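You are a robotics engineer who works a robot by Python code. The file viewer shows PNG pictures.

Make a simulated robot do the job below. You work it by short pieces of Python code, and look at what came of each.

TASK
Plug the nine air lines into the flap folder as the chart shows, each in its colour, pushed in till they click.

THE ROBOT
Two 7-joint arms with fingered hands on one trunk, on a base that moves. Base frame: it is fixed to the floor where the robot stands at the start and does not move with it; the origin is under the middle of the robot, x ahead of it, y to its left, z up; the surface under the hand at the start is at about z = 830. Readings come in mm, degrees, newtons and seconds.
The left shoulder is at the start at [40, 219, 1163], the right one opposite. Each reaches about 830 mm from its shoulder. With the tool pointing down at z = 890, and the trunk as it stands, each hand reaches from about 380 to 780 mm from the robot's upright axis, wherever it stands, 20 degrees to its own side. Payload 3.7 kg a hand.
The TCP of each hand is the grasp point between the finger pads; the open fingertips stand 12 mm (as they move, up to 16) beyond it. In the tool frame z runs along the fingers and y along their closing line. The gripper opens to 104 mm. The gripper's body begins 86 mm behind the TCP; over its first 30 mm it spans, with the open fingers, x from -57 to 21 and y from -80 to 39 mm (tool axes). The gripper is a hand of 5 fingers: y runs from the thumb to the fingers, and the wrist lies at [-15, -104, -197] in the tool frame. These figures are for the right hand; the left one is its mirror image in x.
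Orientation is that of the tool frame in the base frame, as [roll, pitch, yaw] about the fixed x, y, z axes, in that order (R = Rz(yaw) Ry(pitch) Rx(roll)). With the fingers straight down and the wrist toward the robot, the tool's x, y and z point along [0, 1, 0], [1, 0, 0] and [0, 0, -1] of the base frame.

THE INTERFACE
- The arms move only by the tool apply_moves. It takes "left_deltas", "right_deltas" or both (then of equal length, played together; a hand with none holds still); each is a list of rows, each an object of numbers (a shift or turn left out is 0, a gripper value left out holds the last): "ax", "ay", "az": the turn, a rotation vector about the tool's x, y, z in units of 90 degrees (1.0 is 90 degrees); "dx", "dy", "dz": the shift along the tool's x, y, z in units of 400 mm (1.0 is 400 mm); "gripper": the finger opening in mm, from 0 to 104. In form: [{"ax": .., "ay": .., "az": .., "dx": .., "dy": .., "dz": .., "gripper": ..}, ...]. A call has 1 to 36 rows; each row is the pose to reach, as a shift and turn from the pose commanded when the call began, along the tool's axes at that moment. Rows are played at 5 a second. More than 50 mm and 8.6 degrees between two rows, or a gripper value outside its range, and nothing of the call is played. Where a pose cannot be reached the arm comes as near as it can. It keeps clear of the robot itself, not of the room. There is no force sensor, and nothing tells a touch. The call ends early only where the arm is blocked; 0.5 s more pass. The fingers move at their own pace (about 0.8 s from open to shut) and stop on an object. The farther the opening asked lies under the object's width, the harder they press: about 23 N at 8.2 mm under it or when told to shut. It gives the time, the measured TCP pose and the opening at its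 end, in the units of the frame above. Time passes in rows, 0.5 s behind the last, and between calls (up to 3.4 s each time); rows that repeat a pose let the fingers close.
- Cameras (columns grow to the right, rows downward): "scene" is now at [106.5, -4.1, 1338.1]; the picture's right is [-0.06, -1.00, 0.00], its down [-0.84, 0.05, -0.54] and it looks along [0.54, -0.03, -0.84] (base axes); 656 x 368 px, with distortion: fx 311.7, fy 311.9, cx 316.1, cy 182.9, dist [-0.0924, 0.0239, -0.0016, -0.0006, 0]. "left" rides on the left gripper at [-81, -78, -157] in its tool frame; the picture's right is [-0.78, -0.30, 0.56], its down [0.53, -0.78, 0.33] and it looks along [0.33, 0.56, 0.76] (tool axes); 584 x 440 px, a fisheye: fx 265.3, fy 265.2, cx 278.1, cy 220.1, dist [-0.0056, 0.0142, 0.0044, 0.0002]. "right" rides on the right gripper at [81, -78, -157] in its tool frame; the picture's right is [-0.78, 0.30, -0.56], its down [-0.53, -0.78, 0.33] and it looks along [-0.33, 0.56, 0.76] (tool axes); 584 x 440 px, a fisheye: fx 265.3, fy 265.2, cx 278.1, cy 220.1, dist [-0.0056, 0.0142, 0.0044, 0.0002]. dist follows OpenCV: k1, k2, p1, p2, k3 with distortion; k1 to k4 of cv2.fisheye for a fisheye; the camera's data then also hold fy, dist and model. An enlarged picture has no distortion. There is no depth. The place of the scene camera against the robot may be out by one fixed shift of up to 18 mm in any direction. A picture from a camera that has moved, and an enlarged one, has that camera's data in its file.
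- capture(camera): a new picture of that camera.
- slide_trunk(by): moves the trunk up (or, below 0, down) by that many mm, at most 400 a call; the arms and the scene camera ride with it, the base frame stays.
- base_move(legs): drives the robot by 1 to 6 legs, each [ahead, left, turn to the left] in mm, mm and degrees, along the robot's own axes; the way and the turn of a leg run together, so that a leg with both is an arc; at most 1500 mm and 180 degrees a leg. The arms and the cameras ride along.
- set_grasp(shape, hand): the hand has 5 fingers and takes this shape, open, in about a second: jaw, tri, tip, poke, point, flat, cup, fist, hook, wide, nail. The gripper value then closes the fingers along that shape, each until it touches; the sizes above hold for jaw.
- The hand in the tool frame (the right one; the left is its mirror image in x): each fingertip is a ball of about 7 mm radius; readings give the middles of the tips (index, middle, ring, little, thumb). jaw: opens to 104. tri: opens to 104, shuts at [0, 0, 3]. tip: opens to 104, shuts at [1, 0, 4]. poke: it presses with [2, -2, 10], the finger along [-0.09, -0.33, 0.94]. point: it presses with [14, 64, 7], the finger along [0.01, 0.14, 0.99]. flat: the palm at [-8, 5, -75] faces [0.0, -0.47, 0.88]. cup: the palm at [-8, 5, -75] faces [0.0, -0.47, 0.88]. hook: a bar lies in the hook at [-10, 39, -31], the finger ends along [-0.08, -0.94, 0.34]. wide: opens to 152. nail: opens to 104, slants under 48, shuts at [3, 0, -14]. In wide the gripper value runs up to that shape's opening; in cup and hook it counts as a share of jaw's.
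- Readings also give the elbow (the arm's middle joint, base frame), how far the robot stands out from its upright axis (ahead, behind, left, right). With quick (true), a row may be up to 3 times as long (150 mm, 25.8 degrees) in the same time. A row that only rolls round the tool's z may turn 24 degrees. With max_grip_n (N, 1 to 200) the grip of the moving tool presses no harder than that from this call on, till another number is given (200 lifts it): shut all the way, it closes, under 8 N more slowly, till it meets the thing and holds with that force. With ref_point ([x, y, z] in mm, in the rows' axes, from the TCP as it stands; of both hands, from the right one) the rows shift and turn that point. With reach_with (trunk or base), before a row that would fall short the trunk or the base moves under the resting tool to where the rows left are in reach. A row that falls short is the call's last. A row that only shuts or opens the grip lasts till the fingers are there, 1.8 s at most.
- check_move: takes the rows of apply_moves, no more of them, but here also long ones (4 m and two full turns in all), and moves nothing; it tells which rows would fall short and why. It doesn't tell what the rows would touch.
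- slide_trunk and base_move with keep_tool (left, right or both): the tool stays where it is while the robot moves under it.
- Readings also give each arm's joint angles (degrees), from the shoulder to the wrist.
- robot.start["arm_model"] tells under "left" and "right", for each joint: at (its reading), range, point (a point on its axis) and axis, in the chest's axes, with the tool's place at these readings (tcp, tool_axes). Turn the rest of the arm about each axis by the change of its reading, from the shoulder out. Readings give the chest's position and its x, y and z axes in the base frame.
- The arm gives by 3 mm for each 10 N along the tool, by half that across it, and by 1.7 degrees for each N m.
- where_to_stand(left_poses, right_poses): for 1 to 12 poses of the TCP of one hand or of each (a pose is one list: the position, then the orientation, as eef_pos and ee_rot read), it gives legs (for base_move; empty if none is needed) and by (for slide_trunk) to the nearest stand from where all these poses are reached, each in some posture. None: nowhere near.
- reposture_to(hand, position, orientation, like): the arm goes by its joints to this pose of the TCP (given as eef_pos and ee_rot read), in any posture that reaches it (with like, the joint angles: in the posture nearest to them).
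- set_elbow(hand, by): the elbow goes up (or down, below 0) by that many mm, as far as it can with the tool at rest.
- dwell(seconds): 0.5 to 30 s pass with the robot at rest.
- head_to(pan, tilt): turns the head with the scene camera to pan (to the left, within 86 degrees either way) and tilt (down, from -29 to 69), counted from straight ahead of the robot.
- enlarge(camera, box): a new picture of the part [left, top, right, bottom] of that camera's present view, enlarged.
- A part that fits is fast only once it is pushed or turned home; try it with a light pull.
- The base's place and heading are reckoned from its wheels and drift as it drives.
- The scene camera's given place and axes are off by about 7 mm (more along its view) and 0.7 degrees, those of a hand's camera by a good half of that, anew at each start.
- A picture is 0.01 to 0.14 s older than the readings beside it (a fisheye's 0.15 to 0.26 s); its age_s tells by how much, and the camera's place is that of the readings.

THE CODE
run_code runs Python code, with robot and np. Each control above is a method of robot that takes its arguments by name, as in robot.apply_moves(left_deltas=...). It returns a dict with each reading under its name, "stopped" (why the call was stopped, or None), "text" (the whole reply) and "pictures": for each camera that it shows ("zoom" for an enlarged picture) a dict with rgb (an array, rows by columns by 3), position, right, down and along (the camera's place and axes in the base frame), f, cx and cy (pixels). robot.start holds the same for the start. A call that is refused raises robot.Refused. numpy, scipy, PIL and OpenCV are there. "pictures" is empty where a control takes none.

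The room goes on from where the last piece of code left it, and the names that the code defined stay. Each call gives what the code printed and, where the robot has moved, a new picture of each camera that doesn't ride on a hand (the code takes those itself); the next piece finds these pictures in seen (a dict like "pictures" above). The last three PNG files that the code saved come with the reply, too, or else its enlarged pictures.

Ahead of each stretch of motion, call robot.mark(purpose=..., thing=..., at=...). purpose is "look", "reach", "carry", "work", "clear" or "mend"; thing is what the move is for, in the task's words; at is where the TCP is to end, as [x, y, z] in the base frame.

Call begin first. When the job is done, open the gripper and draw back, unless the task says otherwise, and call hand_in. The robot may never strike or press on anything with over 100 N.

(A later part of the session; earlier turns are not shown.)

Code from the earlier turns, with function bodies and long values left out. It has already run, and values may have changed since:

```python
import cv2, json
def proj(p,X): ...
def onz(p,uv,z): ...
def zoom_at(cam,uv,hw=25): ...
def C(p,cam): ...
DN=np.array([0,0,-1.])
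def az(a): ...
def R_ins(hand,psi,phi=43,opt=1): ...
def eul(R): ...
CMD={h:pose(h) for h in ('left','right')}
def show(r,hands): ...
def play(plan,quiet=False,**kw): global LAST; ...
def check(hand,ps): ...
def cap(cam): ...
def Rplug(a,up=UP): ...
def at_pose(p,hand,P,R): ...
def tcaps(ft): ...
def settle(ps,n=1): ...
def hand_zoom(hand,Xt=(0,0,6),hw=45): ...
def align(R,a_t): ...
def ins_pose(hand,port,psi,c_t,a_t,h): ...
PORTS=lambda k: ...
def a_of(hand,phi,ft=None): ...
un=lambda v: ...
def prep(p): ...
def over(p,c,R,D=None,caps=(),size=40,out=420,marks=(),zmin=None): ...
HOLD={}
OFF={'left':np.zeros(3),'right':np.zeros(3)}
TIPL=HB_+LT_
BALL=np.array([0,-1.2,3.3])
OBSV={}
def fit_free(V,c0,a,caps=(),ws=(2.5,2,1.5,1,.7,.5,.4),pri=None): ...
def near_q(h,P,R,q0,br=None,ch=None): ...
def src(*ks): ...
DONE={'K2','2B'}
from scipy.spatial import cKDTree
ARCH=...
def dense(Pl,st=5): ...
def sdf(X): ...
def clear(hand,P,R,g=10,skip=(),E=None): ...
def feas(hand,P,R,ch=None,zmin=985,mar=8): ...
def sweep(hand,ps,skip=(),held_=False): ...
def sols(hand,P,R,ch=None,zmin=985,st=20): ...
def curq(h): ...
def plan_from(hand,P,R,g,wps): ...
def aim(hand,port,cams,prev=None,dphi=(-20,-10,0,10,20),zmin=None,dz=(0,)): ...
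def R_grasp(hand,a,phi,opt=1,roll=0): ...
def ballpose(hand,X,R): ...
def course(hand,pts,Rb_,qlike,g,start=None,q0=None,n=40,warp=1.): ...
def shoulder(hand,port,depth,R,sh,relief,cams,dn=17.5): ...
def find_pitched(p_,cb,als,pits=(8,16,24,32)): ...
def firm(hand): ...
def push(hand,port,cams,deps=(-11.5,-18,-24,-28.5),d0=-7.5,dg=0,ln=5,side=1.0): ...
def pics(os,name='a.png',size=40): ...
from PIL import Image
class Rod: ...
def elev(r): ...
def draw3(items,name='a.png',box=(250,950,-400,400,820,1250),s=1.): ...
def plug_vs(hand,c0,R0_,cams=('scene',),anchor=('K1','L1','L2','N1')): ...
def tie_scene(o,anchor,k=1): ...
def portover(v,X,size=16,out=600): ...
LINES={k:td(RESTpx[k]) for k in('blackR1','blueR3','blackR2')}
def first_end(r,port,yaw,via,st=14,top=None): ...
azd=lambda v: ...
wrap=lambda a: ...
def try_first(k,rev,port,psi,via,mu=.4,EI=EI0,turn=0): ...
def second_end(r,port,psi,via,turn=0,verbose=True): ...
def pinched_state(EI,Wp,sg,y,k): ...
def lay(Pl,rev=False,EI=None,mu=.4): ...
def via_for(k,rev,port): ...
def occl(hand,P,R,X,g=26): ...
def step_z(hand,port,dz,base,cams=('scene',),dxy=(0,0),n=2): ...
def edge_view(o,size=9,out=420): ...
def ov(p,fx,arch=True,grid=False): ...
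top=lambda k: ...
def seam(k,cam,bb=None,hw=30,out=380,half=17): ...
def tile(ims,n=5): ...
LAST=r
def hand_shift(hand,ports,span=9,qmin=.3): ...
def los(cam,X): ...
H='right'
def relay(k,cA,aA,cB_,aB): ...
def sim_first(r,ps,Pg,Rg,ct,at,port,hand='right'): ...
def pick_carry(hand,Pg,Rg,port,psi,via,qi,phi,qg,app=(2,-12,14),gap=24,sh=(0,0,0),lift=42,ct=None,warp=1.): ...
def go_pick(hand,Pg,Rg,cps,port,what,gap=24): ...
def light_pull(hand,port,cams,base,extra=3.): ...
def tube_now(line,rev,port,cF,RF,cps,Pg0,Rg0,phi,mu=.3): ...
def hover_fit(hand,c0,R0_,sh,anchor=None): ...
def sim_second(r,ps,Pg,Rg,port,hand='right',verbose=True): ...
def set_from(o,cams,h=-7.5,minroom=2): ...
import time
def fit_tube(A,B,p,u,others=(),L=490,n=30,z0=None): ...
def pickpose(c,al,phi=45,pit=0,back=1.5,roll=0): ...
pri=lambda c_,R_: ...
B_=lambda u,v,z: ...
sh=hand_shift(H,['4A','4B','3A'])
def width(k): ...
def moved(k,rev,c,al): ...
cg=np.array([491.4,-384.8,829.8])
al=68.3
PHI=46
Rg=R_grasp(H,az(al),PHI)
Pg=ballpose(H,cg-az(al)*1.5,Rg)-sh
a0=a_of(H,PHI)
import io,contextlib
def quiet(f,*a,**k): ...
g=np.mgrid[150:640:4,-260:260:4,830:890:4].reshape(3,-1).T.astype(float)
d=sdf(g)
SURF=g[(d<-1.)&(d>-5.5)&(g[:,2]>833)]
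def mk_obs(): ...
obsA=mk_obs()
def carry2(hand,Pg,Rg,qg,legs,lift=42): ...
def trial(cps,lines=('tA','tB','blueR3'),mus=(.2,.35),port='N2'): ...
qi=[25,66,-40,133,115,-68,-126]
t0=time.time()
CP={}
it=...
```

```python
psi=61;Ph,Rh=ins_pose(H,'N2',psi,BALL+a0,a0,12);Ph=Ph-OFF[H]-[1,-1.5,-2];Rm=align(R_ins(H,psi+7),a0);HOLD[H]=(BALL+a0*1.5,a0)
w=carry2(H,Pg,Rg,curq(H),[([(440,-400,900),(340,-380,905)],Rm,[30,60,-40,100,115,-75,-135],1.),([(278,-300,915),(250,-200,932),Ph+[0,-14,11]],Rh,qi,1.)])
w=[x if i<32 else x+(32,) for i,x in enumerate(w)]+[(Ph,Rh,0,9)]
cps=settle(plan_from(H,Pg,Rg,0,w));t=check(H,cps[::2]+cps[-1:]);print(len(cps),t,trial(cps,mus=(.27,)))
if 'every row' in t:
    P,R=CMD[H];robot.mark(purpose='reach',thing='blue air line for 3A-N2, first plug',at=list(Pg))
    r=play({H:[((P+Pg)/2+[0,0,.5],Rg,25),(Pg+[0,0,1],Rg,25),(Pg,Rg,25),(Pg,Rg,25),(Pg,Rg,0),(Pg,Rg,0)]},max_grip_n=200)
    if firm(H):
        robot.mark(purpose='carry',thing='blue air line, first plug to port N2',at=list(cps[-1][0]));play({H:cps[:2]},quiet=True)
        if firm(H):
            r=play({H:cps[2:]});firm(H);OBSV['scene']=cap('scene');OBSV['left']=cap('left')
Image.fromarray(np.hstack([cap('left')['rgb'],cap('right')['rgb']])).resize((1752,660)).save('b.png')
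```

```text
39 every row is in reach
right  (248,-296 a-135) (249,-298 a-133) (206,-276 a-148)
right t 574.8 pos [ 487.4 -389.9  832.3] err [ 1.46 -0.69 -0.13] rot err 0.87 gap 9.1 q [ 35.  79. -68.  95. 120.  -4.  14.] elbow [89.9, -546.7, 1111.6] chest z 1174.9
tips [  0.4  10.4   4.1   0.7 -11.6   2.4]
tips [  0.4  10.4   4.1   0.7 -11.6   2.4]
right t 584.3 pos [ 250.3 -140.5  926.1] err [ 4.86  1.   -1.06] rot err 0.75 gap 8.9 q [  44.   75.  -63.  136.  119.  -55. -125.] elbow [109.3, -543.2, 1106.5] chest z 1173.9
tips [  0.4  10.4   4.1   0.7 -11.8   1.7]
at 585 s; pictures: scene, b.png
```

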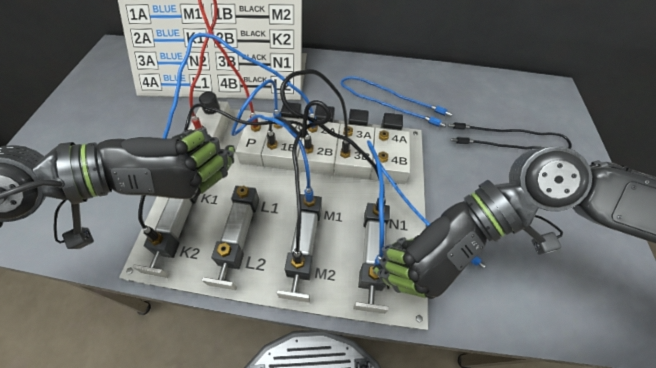

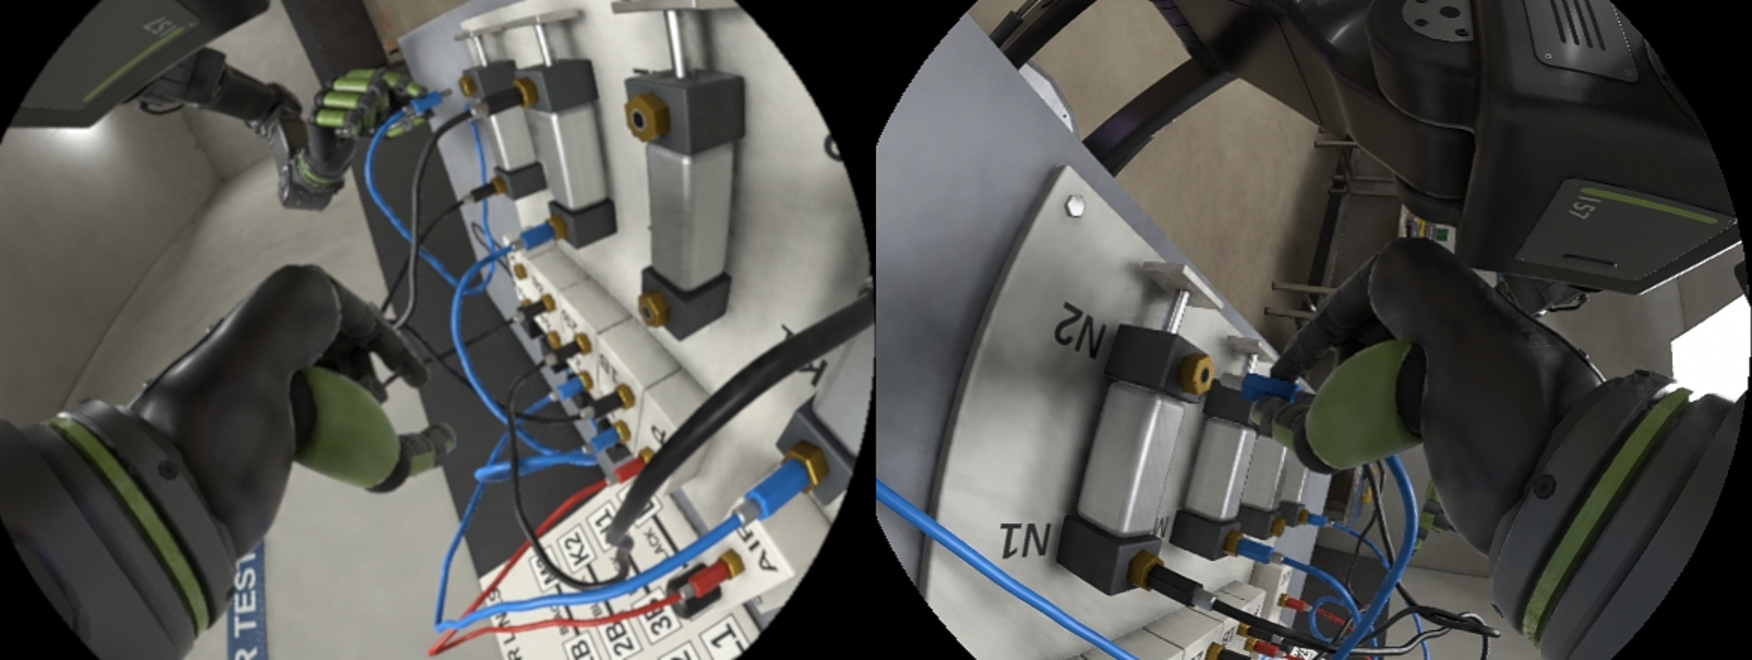

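```python
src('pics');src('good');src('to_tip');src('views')
o=aim(H,'N2',('right','left','scene'),dphi=(-24,-12,0,12));pics([o])
```

```text
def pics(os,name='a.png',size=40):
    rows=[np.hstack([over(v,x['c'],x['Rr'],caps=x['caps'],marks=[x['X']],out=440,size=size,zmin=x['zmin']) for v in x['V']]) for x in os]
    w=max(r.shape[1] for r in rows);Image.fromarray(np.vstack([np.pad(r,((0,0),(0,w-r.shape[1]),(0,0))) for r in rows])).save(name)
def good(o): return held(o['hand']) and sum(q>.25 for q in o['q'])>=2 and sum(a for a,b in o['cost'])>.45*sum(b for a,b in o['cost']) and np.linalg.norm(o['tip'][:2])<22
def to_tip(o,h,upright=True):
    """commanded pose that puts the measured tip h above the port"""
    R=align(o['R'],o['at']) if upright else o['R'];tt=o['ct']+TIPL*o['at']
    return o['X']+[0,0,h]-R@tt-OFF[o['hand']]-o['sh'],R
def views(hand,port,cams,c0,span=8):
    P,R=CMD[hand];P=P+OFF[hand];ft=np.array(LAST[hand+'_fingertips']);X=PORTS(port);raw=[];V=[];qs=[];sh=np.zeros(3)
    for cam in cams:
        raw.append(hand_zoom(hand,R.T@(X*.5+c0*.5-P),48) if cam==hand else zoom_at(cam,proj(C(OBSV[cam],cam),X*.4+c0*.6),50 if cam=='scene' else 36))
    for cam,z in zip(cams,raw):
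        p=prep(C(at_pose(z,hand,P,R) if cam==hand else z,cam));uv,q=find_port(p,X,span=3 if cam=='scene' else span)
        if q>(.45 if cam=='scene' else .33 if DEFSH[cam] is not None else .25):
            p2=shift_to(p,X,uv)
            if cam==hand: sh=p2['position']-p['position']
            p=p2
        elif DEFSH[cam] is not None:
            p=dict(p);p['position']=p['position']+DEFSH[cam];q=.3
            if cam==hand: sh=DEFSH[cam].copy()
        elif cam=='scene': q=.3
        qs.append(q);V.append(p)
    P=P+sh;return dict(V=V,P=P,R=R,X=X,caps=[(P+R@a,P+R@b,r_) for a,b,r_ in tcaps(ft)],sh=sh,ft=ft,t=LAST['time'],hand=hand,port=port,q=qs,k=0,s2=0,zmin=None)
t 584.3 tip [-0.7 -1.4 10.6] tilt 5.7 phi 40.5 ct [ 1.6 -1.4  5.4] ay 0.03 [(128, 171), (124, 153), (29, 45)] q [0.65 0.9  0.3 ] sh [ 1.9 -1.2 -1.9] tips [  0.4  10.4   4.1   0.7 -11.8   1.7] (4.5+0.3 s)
at 585 s; pictures: a.png
```

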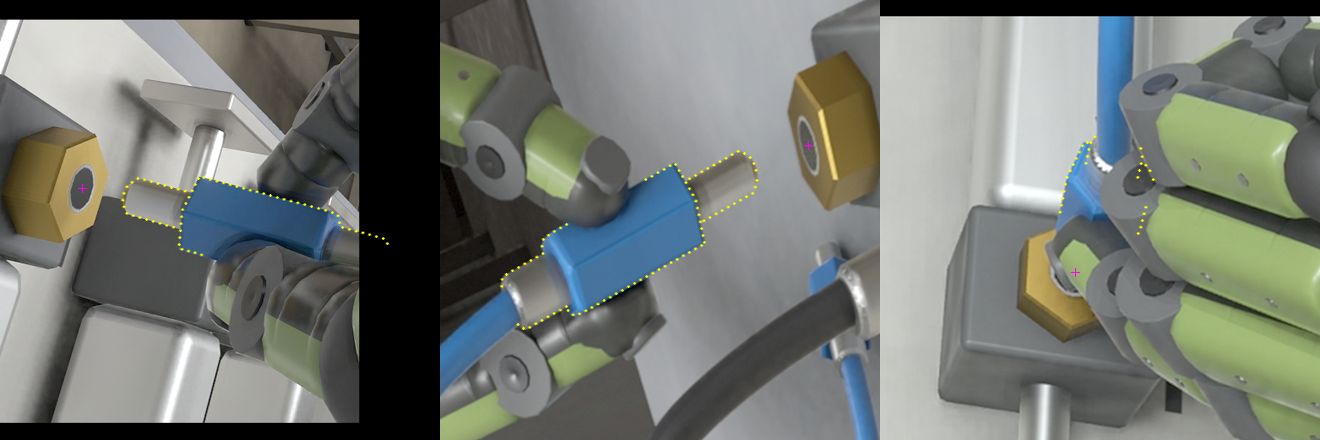

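```python
cams=('right','left')
robot.mark(purpose='carry',thing='blue air line plug into port N2',at=list(CMD[H][0]-[0,0,18]))
os_=set_from(o,cams);pics(os_);show(LAST,[H])
```

```text
t 586.0 tip [-0.1 -0.   3.8] tilt 0.8 phi 41.0 axis [ 0.01  0.   -1.  ] ct [ 1.8 -1.3  4.9] [(95, 173), (79, 131)] [0.61 0.9 ] [ 1.7 -0.9 -1.7] [  0.4  10.4   4.1   0.7 -11.8   1.7]
rate 0.3
right t 587.5 pos [ 247.6 -140.5  909.2] err [3.58 1.84 0.66] rot err 0.56 gap 9.3 q [  37.   78.  -64.  136.  120.  -48. -138.] elbow [100.0, -545.9, 1110.2] chest z 1173.5
t 587.5 tip [-0.  -1.  -4.6] tilt 4.5 phi 38.6 ct [ 1.  -1.5  4.3] ay -0.04 [(82, 121), (83, 104)] q [0.5  0.74] sh [ 0.6 -0.   0. ] tips [  0.4  10.4   4.1  -0.4 -12.2   2. ] (3.3+0.2 s)
right t 587.5 pos [ 247.6 -140.5  909.2] err [3.58 1.84 0.66] rot err 0.56 gap 9.3 q [  37.   78.  -64.  136.  120.  -48. -138.] elbow [100.0, -545.9, 1110.2] chest z 1173.5
at 588 s; pictures: scene, a.png
```

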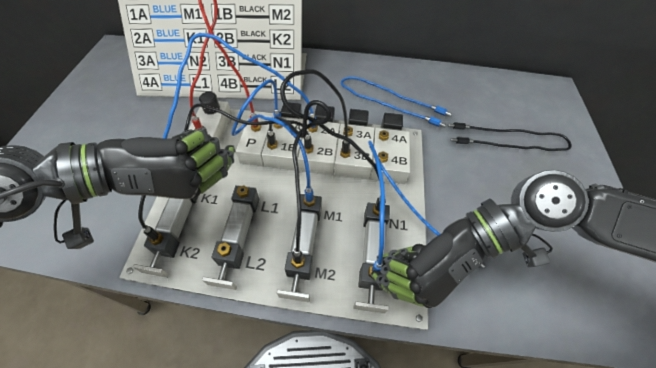

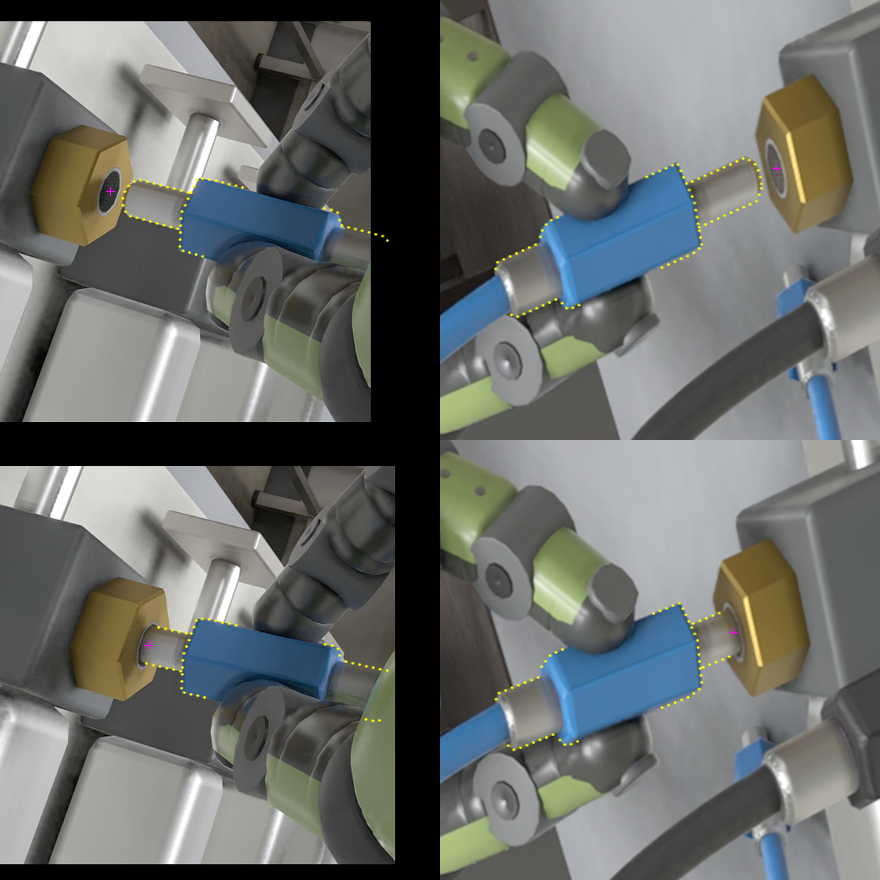

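```python
base=np.array([4.5,1.2,-1.])
d=push(H,'N2',cams,deps=(-11.5,-17,-22,-26))
if d: pics([d])
```

```text
right t 588.8 pos [ 245.9 -142.9  896.1] err [0.86 0.01 5.99] rot err 1.02 gap 9.0 q [  37.   76.  -66.  131.  126.  -50. -144.] elbow [99.5, -544.1, 1102.5] chest z 1175.8
depth -9.4 axis [ 0.06 -0.07 -1.  ] [(77, 122), (80, 93)] q [0.49 0.59] tips [  1.5   9.7   2.8  -8.4 -10.3   1.3] along [5.8, 0.0] phi 39
at 589 s; pictures: scene, a.png
```

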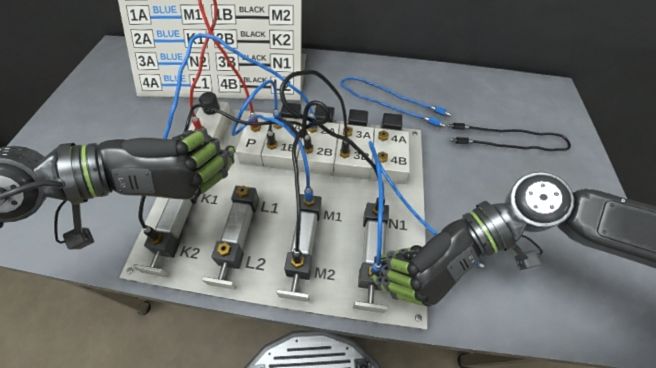

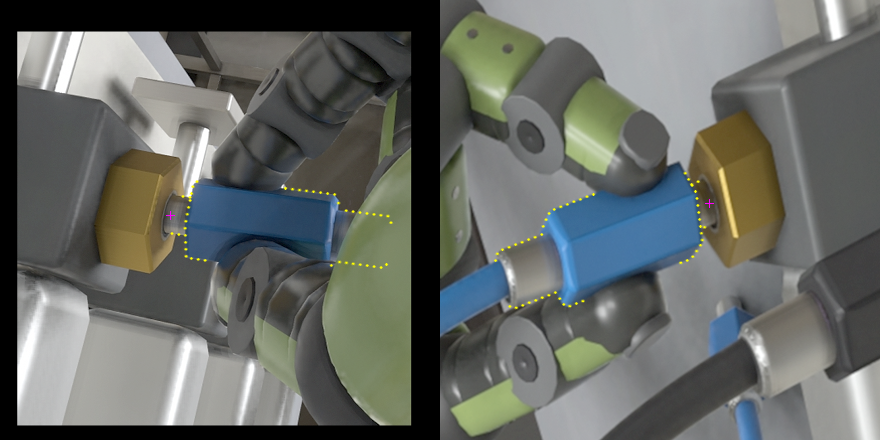

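```python
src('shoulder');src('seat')
d=push(H,'N2',cams,deps=(-29,-32),d0=-26,ln=2,side=1.5)
if d: pics([d])
```

```text
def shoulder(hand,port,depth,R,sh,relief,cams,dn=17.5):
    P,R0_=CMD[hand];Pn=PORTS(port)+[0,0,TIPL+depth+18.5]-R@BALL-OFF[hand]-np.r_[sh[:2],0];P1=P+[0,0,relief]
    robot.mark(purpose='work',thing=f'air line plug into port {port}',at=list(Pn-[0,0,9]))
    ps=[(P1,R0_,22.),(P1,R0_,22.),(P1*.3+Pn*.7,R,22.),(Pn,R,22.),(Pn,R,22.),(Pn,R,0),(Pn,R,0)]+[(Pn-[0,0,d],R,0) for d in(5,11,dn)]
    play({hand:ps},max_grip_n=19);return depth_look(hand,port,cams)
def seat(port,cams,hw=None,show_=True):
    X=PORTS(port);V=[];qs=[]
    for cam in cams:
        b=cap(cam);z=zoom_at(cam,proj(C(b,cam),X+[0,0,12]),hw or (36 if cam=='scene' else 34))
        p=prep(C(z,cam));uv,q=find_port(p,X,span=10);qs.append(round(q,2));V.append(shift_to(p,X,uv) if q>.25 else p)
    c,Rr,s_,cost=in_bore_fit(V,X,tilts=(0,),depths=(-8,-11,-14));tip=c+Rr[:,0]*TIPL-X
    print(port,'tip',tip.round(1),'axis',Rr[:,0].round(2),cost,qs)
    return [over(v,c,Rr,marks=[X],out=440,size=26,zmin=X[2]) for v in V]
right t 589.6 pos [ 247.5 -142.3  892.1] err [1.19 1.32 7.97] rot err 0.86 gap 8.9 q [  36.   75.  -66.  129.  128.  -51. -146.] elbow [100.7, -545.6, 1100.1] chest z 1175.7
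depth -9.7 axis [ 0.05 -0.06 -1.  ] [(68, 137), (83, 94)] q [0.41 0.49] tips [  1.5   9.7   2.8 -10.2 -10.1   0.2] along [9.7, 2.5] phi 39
at 590 s; pictures: scene, a.png
```

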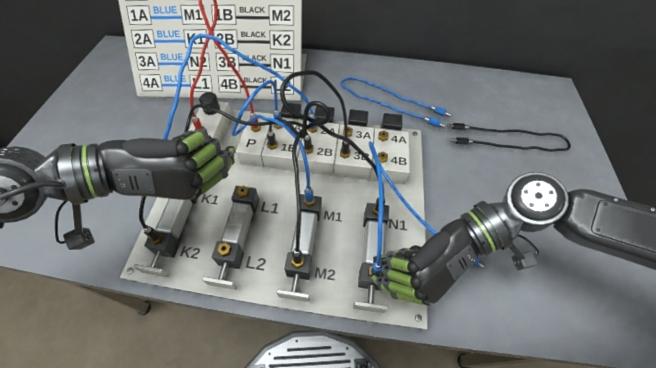

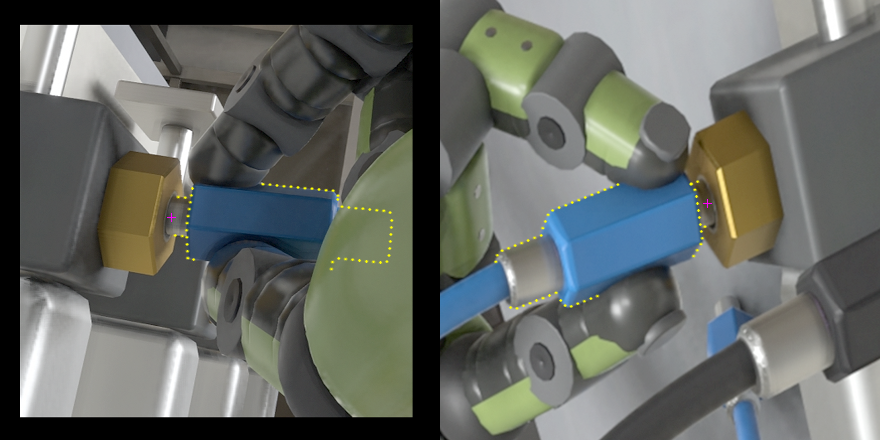

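```python
d=shoulder(H,'N2',-9.7,os_[-1]['R'],np.array([1.7,-.9,0]),8,cams);pics([d])
```

```text
right t 593.2 pos [ 246.2 -140.7  913.3] err [ 1.62  1.56 10.11] rot err 1.02 gap 4.7 q [  38.   78.  -65.  136.  121.  -48. -139.] elbow [95.3, -543.3, 1114.0] chest z 1175.6
depth -13.4 axis [ 0.02 -0.07 -1.  ] [(91, 113), (59, 83)] q [0.4  0.47] tips [  1.4   7.5   4.5  -3.4 -11.    2.8] along [-12.8, -17.2] phi 38
at 593 s; pictures: scene, a.png
```

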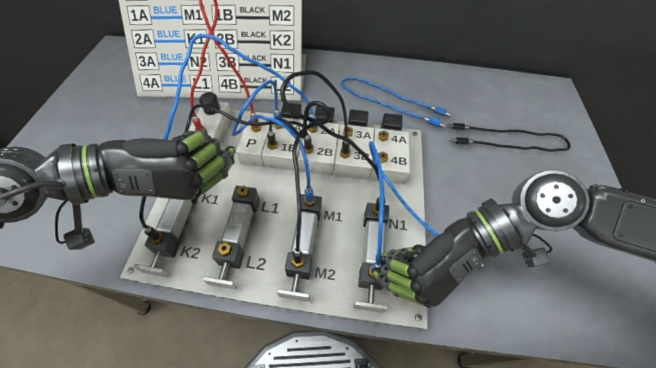

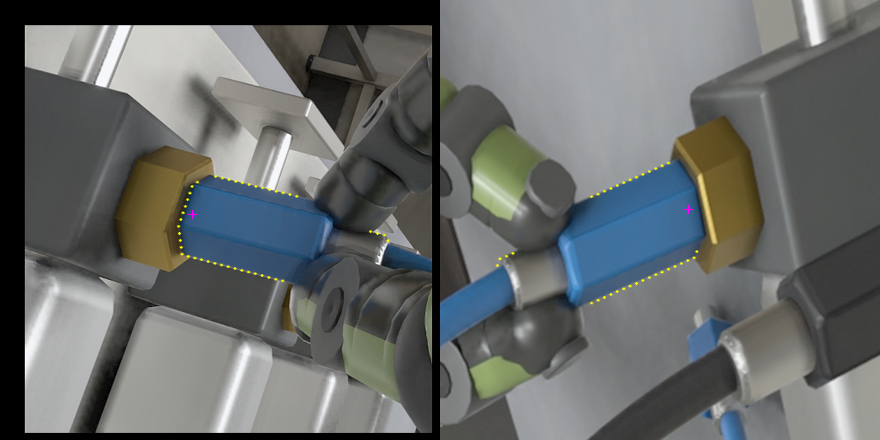

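```python
d=light_pull(H,'N2',cams,base,2.5);pics([d])
b=cap('scene');zz=zoom_at('scene',proj(C(b,'scene'),np.array([265,-310,830.])),45);Image.fromarray(np.hstack([zz['rgb'],cv2.resize(cap('right')['rgb'],(495,373))])).save('b.png')
```

```text
pull: give [-0.6 -0.3  0.4] depth -13.5 axis [-0.02 -0.04 -1.  ] [(95, 112), (68, 88)] q [0.42 0.46] tips [  2.2   8.    3.8  -0.3 -10.9   3.4] along [-14.4, -17.2] phi 38
at 594 s; pictures: scene, a.png, b.png
```

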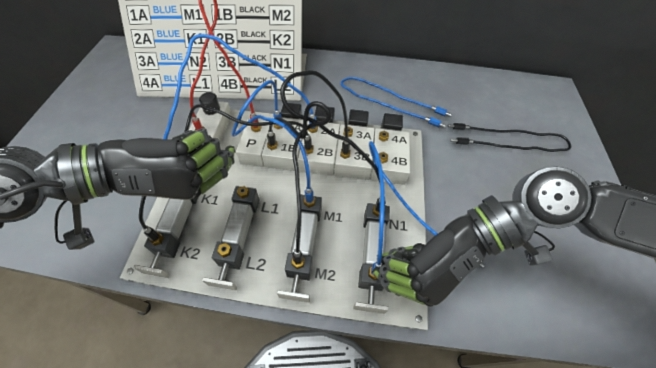

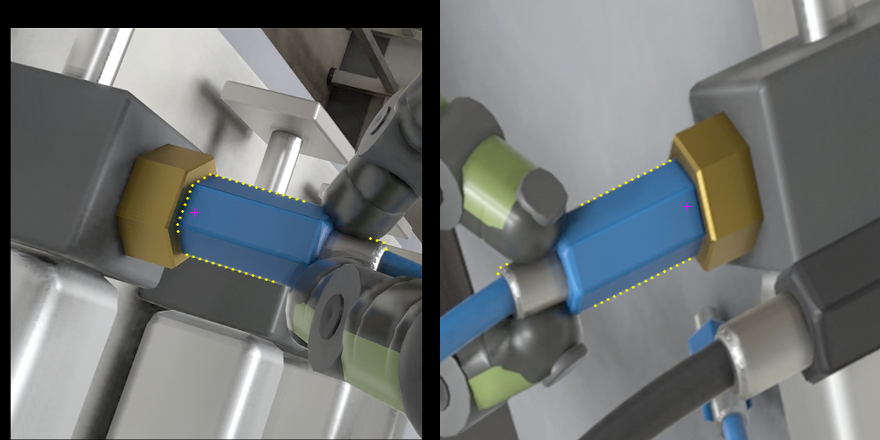

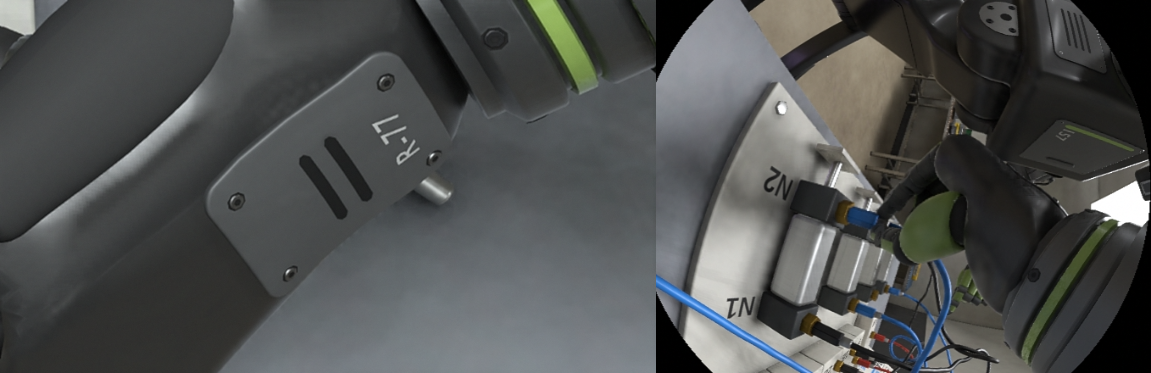

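```python
pz=C(zz,'scene');tipF=onz(pz,np.array([447,196.]),827.5);print('nose',tipF.round(1))
pS=C(b,'scene');
for u,z_ in(((436,231),838),((415,205),850),((392,175),870)): print(onz(pS,np.array(u,float),z_).round())
rsim=quiet(sim_first,lay(LINES['tB'],0,None,.27),cps,Pg,Rg,BALL+a0,a0,'N2');print(rsim.X[::2].round().astype(int).tolist(),elev(rsim))
im=cv2.resize(b['rgb'],None,fx=3,fy=3,interpolation=cv2.INTER_CUBIC);cv2.polylines(im,[(proj(pS,rsim.X)*3+1).astype(np.int32)],False,(255,255,0),1);Image.fromarray(im[300:1050,950:1750]).save('a.png')
```

```text
nose [ 260.1 -342.1  827.5]
[ 329. -270.  838.]
[ 378. -239.  850.]
[ 434. -202.  870.]
[[250, -139, 920], [269, -140, 955], [309, -144, 961], [349, -144, 953], [383, -143, 929], [419, -135, 912], [443, -132, 881], [419, -151, 855], [386, -174, 848], [354, -199, 839], [324, -226, 831], [293, -253, 831], [265, -282, 829], [232, -317, 825]] az -134 pitch 5
at 594 s; pictures: a.png
```

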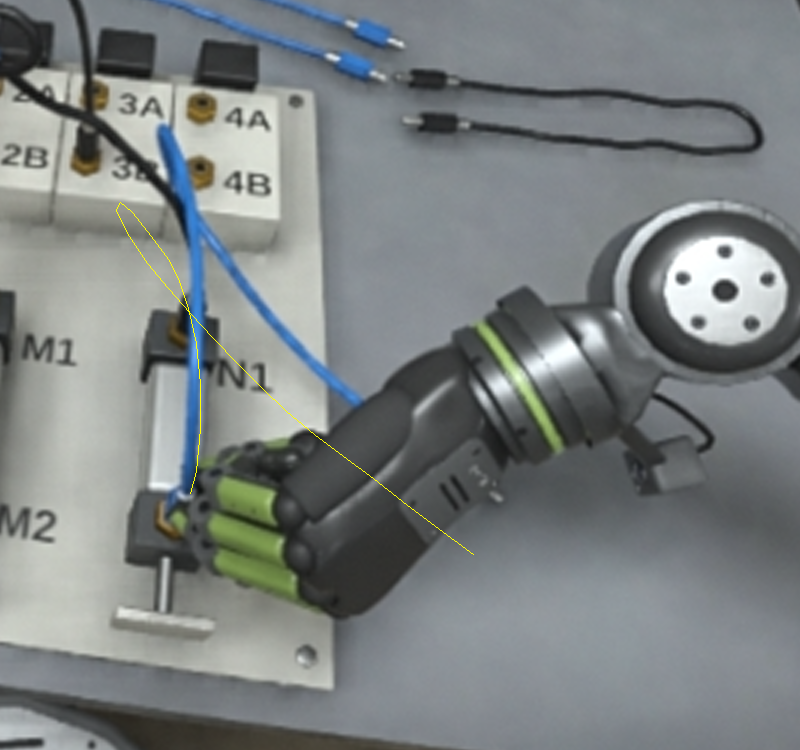

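```python
l=cap('left');pL=C(l,'left')
LOOP=dense(np.array([top('N2'),(262,-140,955),(295,-144,978),(360,-152,985),(430,-165,965),(452,-177,920),(410,-203,882),(360,-246,862),(310,-292,846),(291,-311,840)],float),4)
iml=cv2.resize(l['rgb'],None,fx=3,fy=3,interpolation=cv2.INTER_CUBIC);cv2.polylines(iml,[(proj(pL,LOOP)*3+1).astype(np.int32)],False,(255,255,0),1)
im=cv2.resize(b['rgb'],None,fx=3,fy=3,interpolation=cv2.INTER_CUBIC);cv2.polylines(im,[(proj(pS,LOOP)*3+1).astype(np.int32)],False,(255,255,0),1)
Image.fromarray(np.hstack([im[300:1050,950:1650],iml[50:800,500:1200]])).save('a.png')
ARCH['loop']=LOOP[12:-12]
P,R=CMD[H];f=un(R[:,2]*[1,1,0]);P1=P+[0,0,-1];P2=P1-f*22+[0,0,8]
Ph1,Rh1=pickpose((275,-327,835),-134,phi=45,pit=15);Ph1=Ph1+[0,0,30]
sols(H,Ph1,Rh1)
rel=[(P1,R,24),(P1,R,24)]+plan_from(H,P1,R,24,[(P2,R,24,22)]);P3=P2-f*35+[0,-10,10]
tr=plan_from(H,P2,R,24,[(P3,R,24,35)]+course(H,[(235,-265,935),(262,-320,900),Ph1],Rh1,[60,60,-90,110,121,-80,-62],24,start=(P3,R)))
ps=settle(rel+tr);print(len(ps),check(H,ps));sweep(H,ps)
```

```text
[  72.   58.  -94.   99.  114. -102.  -84.] [ 212. -498. 1119.]
   [  96.   52. -127.   99.  125.  -88.  -92.] [ 241. -482. 1188.]
   [ 72.  58. -94.  99. -66. 102.  96.] [ 212. -498. 1119.]
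   [  96.   52. -127.   99.  -55.   88.   88.] [ 241. -482. 1188.]
q [  42.   95.  -70.  137.  136.  -53. -157.] -> [  67.   58.  -86.   99.  112. -105.  -83.]
18 every row is in reach
right 
hard  38 38 46 51 68 85 98 99 99 99 99 99 93 84 73 62 51 51
plugs 76 76 83 90 99 99 99 99 99 99 99 99 99 99 99 85 71 71
arch  27 27 32 39 67 86 99 99 99 99 96 92 87 82 75 61 41 41
tips  38 38 39 41 62 80 93 99 99 94 89 85 82 79 75 71 68 68
at 594 s; pictures: scene, a.png
```

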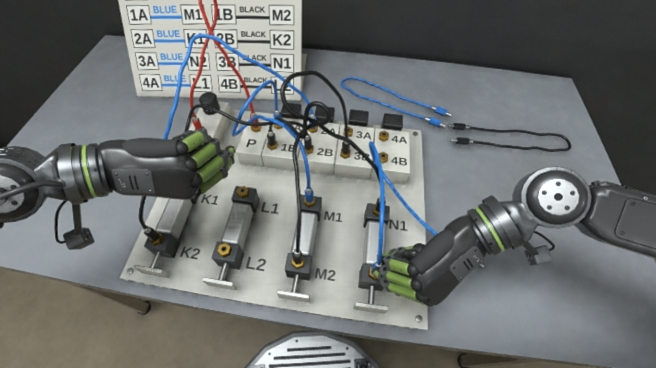

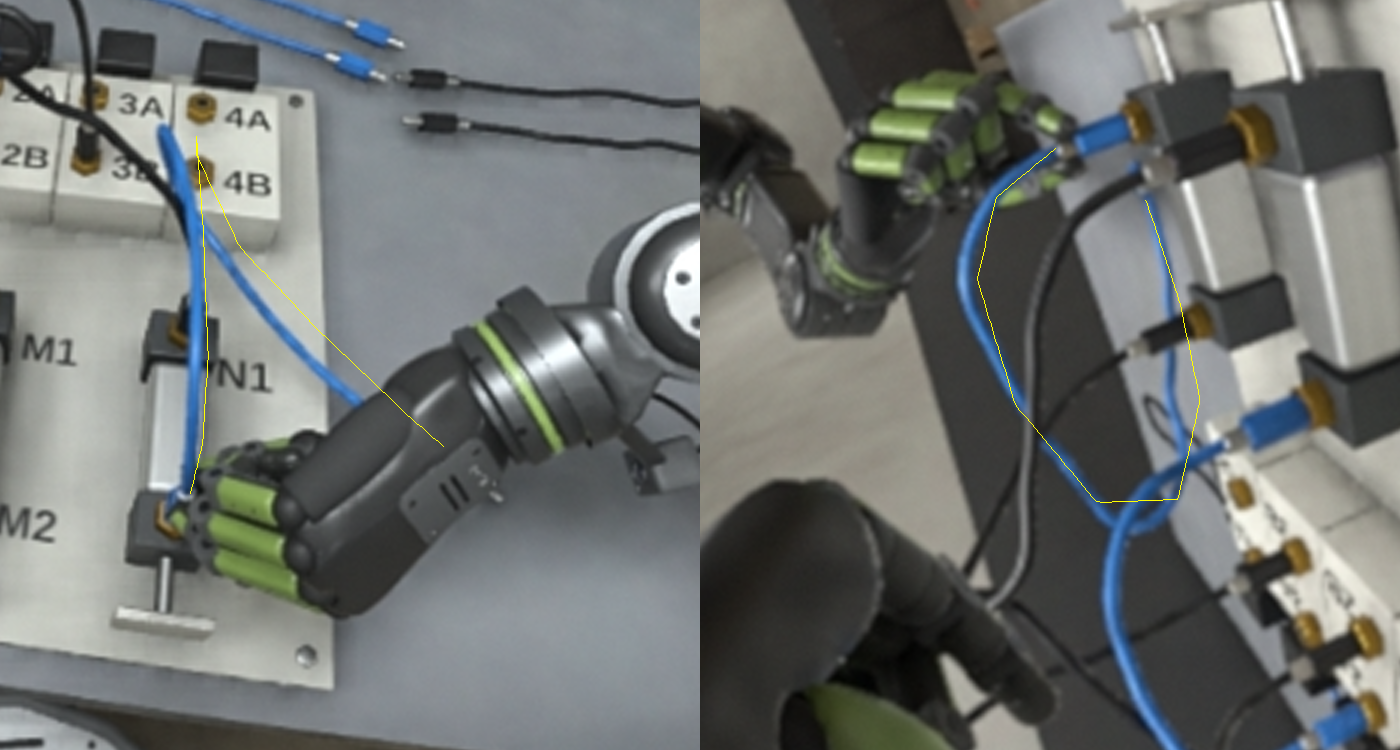

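```python
robot.mark(purpose='clear',thing='blue air line plug in port N2',at=list(ps[4][0]));DONE.add('N2')
r=play({H:ps[:5]},quiet=True,max_grip_n=200)
robot.mark(purpose='reach',thing='blue air line 3A-N2, free plug',at=list(ps[-1][0]))
r=play({H:ps[5:]})
b=cap('scene');r_=cap('right');zz=zoom_at('scene',proj(C(b,'scene'),np.array([275,-327,835.])),45)
Image.fromarray(np.hstack([cv2.resize(zz['rgb'],(774,440)),r_['rgb']])).save('a.png')
```

```text
right t 599.3 pos [ 277.3 -326.8  865.7] err [ 2.78  0.08 -0.87] rot err 0.47 gap 26.4 q [  59.   57.  -76.  100.  109. -109.  -80.] elbow [199.3, -495.3, 1086.5] chest z 1175.2
at 599 s; pictures: scene, a.png
```

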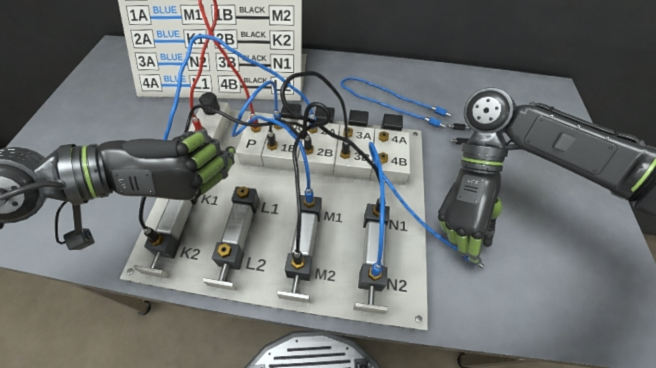

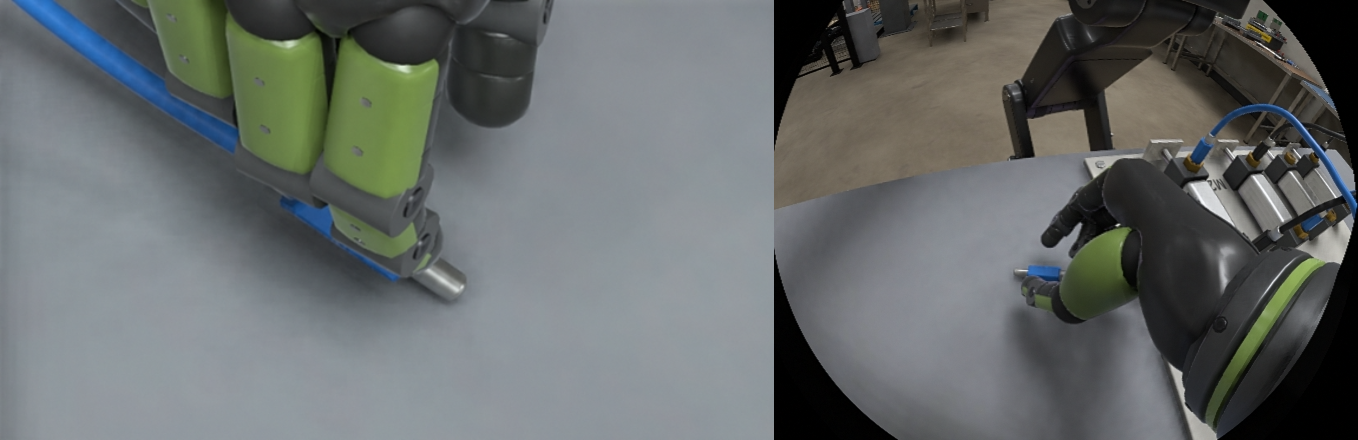

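```python
sh=hand_shift(H,['L2','L1'],qmin=.4)
sh=np.array([2.,-1.3,-2.])
cF,RF=hover_fit(H,np.array([275,-327,833.]),Rplug(az(-134)*np.cos(.2)+DN*np.sin(.2)),sh,anchor=('4B','4A','L2','L1'))
P,R=CMD[H];Pt=P+OFF[H]+sh;pH=prep(C(at_pose(hand_zoom(H,R.T@(cF-Pt),40),H,Pt,R),H))
c2,R2,im=find_pitched(pH,cF,(-140,-132,-124),pits=(4,10,16,22));Image.fromarray(im).save('b.png')
```

```text
[('L2', 0.86, [3.2, -0.8, -3.5])] -> [ 2.3 -0.6 -2.6]
scene tied to ['4B', '4A', 'L2', 'L1'] [ 0.06 -0.19  0.13 -0.01  0.    0.03]
plug [ 279.1 -322.2  832.9] [  27.5   17.6 -129.3] [(54, 127), (17, 64)] tips [ -0.3  19.7   4.7   0.4 -21.    2.6]
[ 278.6 -321.9  834.1] [  -2.9   15.1 -125.2] [(135, 257)]
[ 278.9 -322.1  834.2] [  -9.7   15.  -125.9] [(111, 260)]
[ 279.  -322.1  834.3] [ -10.7   15.  -126. ] [(107, 259)]
at 599 s; pictures: a.png, b.png
```

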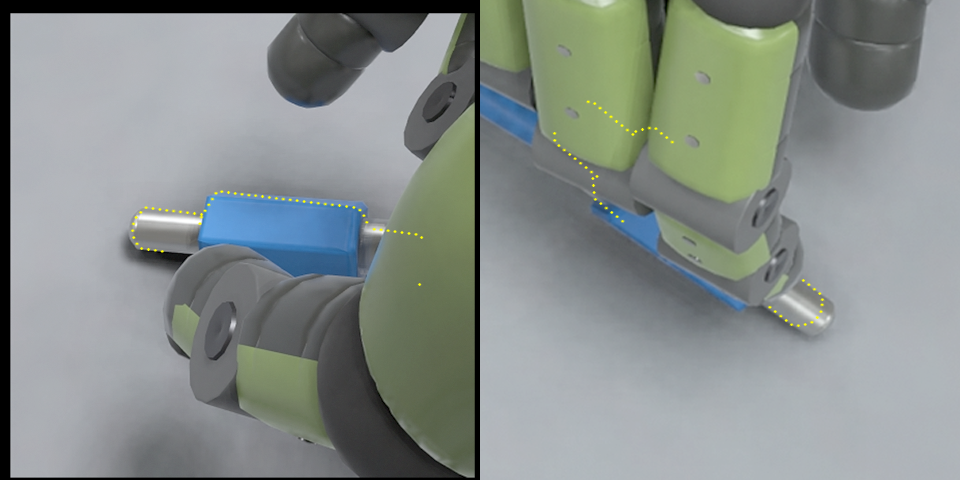

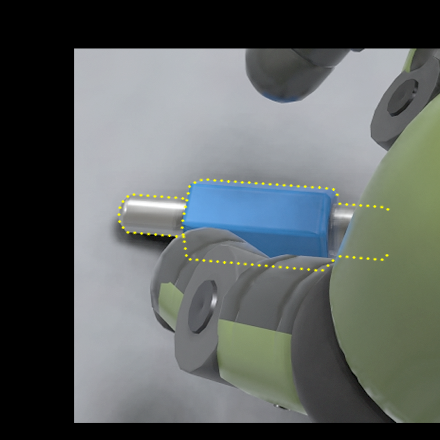

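```python
ft=np.array(LAST[H+'_fingertips']);caps=[(Pt+R@a_,Pt+R@b_,r_) for a_,b_,r_ in tcaps(ft)];vd=un(c2-pH['position']);res=[]
for s_ in(-1,1,3):
  for pit in(11,15,19):
    for al_ in(-130,-125):
        a_=az(al_)*np.cos(np.radians(pit))+DN*np.sin(np.radians(pit))
        res.append(fit_free([pH],c2+vd*s_,a_,caps,ws=(1.2,.8,.5,.4),pri=lambda c_,R_:np.array([(c_[2]-max(826.6-TIPL*R_[2,0],830.1+12.9*abs(R_[2,0])))/1.5])))
res.sort(key=lambda x:-x[2])
for c,Rr,s_,cost in res[:4]: print(c.round(1),eul(Rr).round(1),cost)
cF,RF=res[0][:2];Image.fromarray(over(pH,cF,RF,caps=caps,out=600,size=35)).save('a.png')
ARCH.pop('loop',None)
r2=rsim.copy();X0=r2.X[25].copy();r2.obs=obsA
for t in np.linspace(.2,1,5): r2.step(pin_=[(25,X0+(cF-X0)*t),(12,r2.X[12]+(np.array([455,-165,935])-r2.X[12])*t)],n=8)
r2.step(pin_=[(25,cF),(26,cF+RF[:,0]*25.5)],n=25);print(elev(r2),r2.X[::2].round().astype(int).tolist())
```

```text
[ 278.5 -321.8  833.7] [  -2.5   15.  -125.1] [(115, 172)]
[ 278.4 -321.8  833.6] [  -2.6   14.9 -125.1] [(114, 172)]
[ 278.4 -321.8  833.6] [  -2.6   14.9 -125.1] [(114, 172)]
[ 278.4 -321.8  833.6] [  -2.6   14.9 -125.1] [(114, 172)]
az -124 pitch 13 [[250, -139, 920], [266, -143, 956], [303, -152, 970], [344, -157, 971], [381, -159, 955], [421, -154, 945], [449, -148, 918], [427, -162, 887], [395, -184, 875], [366, -210, 862], [340, -239, 849], [314, -271, 845], [291, -304, 838], [264, -342, 827]]
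at 599 s; pictures: a.png
```

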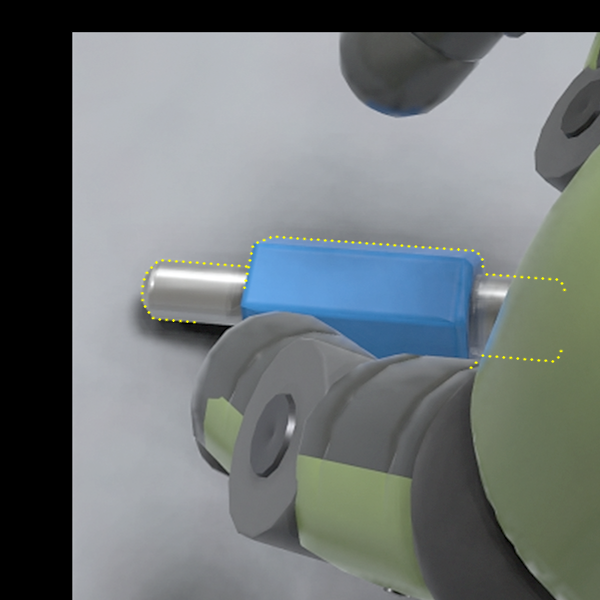

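```python
aF=RF[:,0];PHI=45;Rg=R_grasp(H,aF,PHI);Pg=ballpose(H,cF-aF*1.0+[0,0,-1],Rg)-sh;a0=a_of(H,PHI)
print(len(feas(H,Pg,Rg)),clear(H,Pg+OFF[H]+sh,Rg,24));qg=near_q(H,Pg,Rg,curq(H));CP={}
for psi in(60,72):
  for via in([(370,-305,930),(490,-235,955)],[(390,-330,940),(520,-250,960)]):
    cps,ok=pick_carry(H,Pg,Rg,'3A',psi,[np.array(v,float) for v in via],[69,30,-66,55,123,-93,-151],PHI,qg,app=(-3,-15,12),sh=(1.5,-1.5,-2));CP[psi,via[0][0]]=cps
    rr=sim_second(r2,cps,Pg,Rg,'3A')
draw3([(rr.X,(0,100,255),2),(r2.X,(0,200,255),1),(np.array([p[0] for p in cps]),(255,0,0),1)],box=(150,700,-450,200,820,1150),s=1.3)
```

```text
8 (np.float64(19.162080764770508), np.float64(64.9559783353878), np.float64(71.80070208723), 0)
q [  66.   55.  -83.  103.  109. -110.  -83.] -> [  67.   37.  -65.   67.  124.  -85. -142.]
15 every row is in reach
right 
hard  31 62 82 97 99 99 99 96 85 73 64 58 53 46 46
plugs 64 68 72 75 89 99 99 99 99 84 55 33 27 22 22
arch  70 72 75 78 82 91 99 99 96 75 51 27 20 14 14
tips  99 99 99 99 99 99 99 99 99 80 53 37 35 34 34
   hinge 0 side 43 apex [ 385.   11. 1002.] on the way [1, 6, 12, 18, 21, 23, 23, 19, 21, 16, 0, -8, -1, -1, 0]
q [  66.   55.  -83.  103.  109. -110.  -83.] -> [  67.   37.  -65.   67.  124.  -85. -142.]
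15 every row is in reach
right 
hard  31 62 84 99 99 99 99 99 86 75 66 58 53 46 46
plugs 64 68 81 95 99 99 99 99 99 99 65 33 27 22 22
arch  70 72 84 97 99 99 99 99 99 92 60 27 20 14 14
tips  99 99 99 99 99 99 99 99 99 99 64 37 35 34 34
   hinge -16 side 30 apex [ 388.   -6. 1039.] on the way [1, 6, 12, 19, 23, 25, 24, 21, 16, 10, 0, -10, -13, -16, -16]
q [  66.   55.  -83.  103.  109. -110.  -83.] -> [  71.   30.  -66.   54.  124.  -98. -153.]
16 every row is in reach
right 
hard  30 59 79 94 99 99 99 99 92 80 70 63 57 52 46 46
plugs 64 67 71 73 84 99 99 99 99 99 79 53 36 30 25 25
arch  70 71 74 77 79 87 97 99 99 91 72 51 32 26 19 19
tips  99 99 99 99 99 99 99 99 99 99 73 49 37 34 33 33
   hinge 7 side 41 apex [ 385.   10. 1004.] on the way [1, 5, 11, 17, 21, 24, 25, 23, 26, 23, 17, 2, -5, 5, 5, 7]
q [  66.   55.  -83.  103.  109. -110.  -83.] -> [  71.   30.  -66.   54.  124.  -98. -153.]
16 every row is in reach
right 
hard  30 59 81 99 99 99 99 99 94 80 73 64 57 52 46 46
plugs 64 67 79 91 99 99 99 99 99 99 94 61 36 30 25 25
arch  70 71 82 94 99 99 99 99 99 99 87 57 32 26 19 19
tips  99 99 99 99 99 99 99 99 99 99 90 58 37 34 33 33
   hinge -10 side 30 apex [ 387.   -1. 1030.] on the way [1, 5, 11, 18, 22, 25, 27, 26, 23, 19, 15, 0, -4, -7, -11, -10]
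at 599 s; pictures: scene, a.png
```

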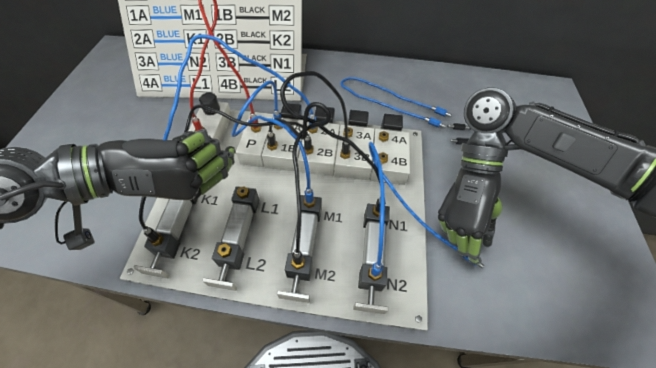

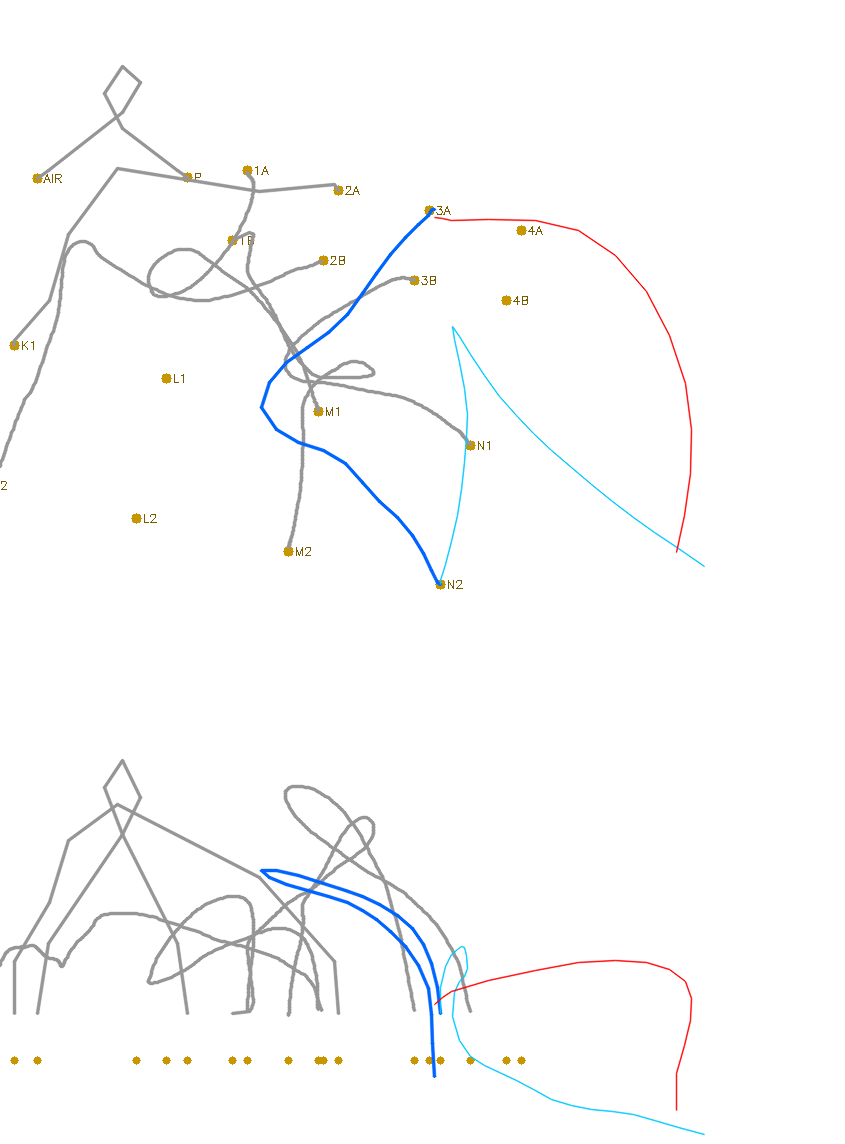

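```python
cps,ok=pick_carry(H,Pg,Rg,'3A',66,[np.array(v,float) for v in [(385,-325,945),(515,-245,965)]],[69,30,-66,55,123,-93,-151],PHI,qg,app=(-3,-15,12),sh=(1.5,-1.5,-2))
if ok:
    robot.mark(purpose='reach',thing='blue air line 3A-N2, free plug',at=list(Pg))
    ok=go_pick(H,Pg,Rg,cps,'3A','blue air line, second plug');print(ok)
Image.fromarray(np.hstack([cap('left')['rgb'],cap('right')['rgb']])).resize((1752,660)).save('b.png')
```

```text
q [  66.   55.  -83.  103.  109. -110.  -83.] -> [  69.   34.  -65.   61.  125.  -92. -148.]
15 every row is in reach
right 
hard  31 63 87 99 99 99 99 99 91 79 68 58 53 46 46
plugs 64 68 80 93 99 99 99 99 99 99 66 35 29 24 24
arch  70 72 84 94 99 99 99 99 99 91 61 30 23 17 17
tips  99 99 99 99 99 99 99 99 99 96 63 37 35 33 33
right t 602.1 pos [ 277.8 -320.4  834.2] err [ 2.59  0.22 -1.94] rot err 0.76 gap 7.6 q [  63.   53.  -87.   98.  106. -106.  -87.] elbow [221.8, -482.7, 1085.8] chest z 1175.4
tips [  1.2  10.2   3.8  -0.2 -10.9   3.4]
tips [  1.2  10.2   3.8  -0.2 -10.9   3.4]
right t 606.6 pos [ 536.2 -135.6  927.9] err [ 3.45 -1.78  0.78] rot err 0.49 gap 5.6 q [  70.   32.  -70.   59.  127.  -89. -149.] elbow [300.5, -394.1, 1090.9] chest z 1176.9
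tips [ 2.1  9.1  3.6 -8.6 -9.9  0.8]
False
at 607 s; pictures: scene, b.png
```

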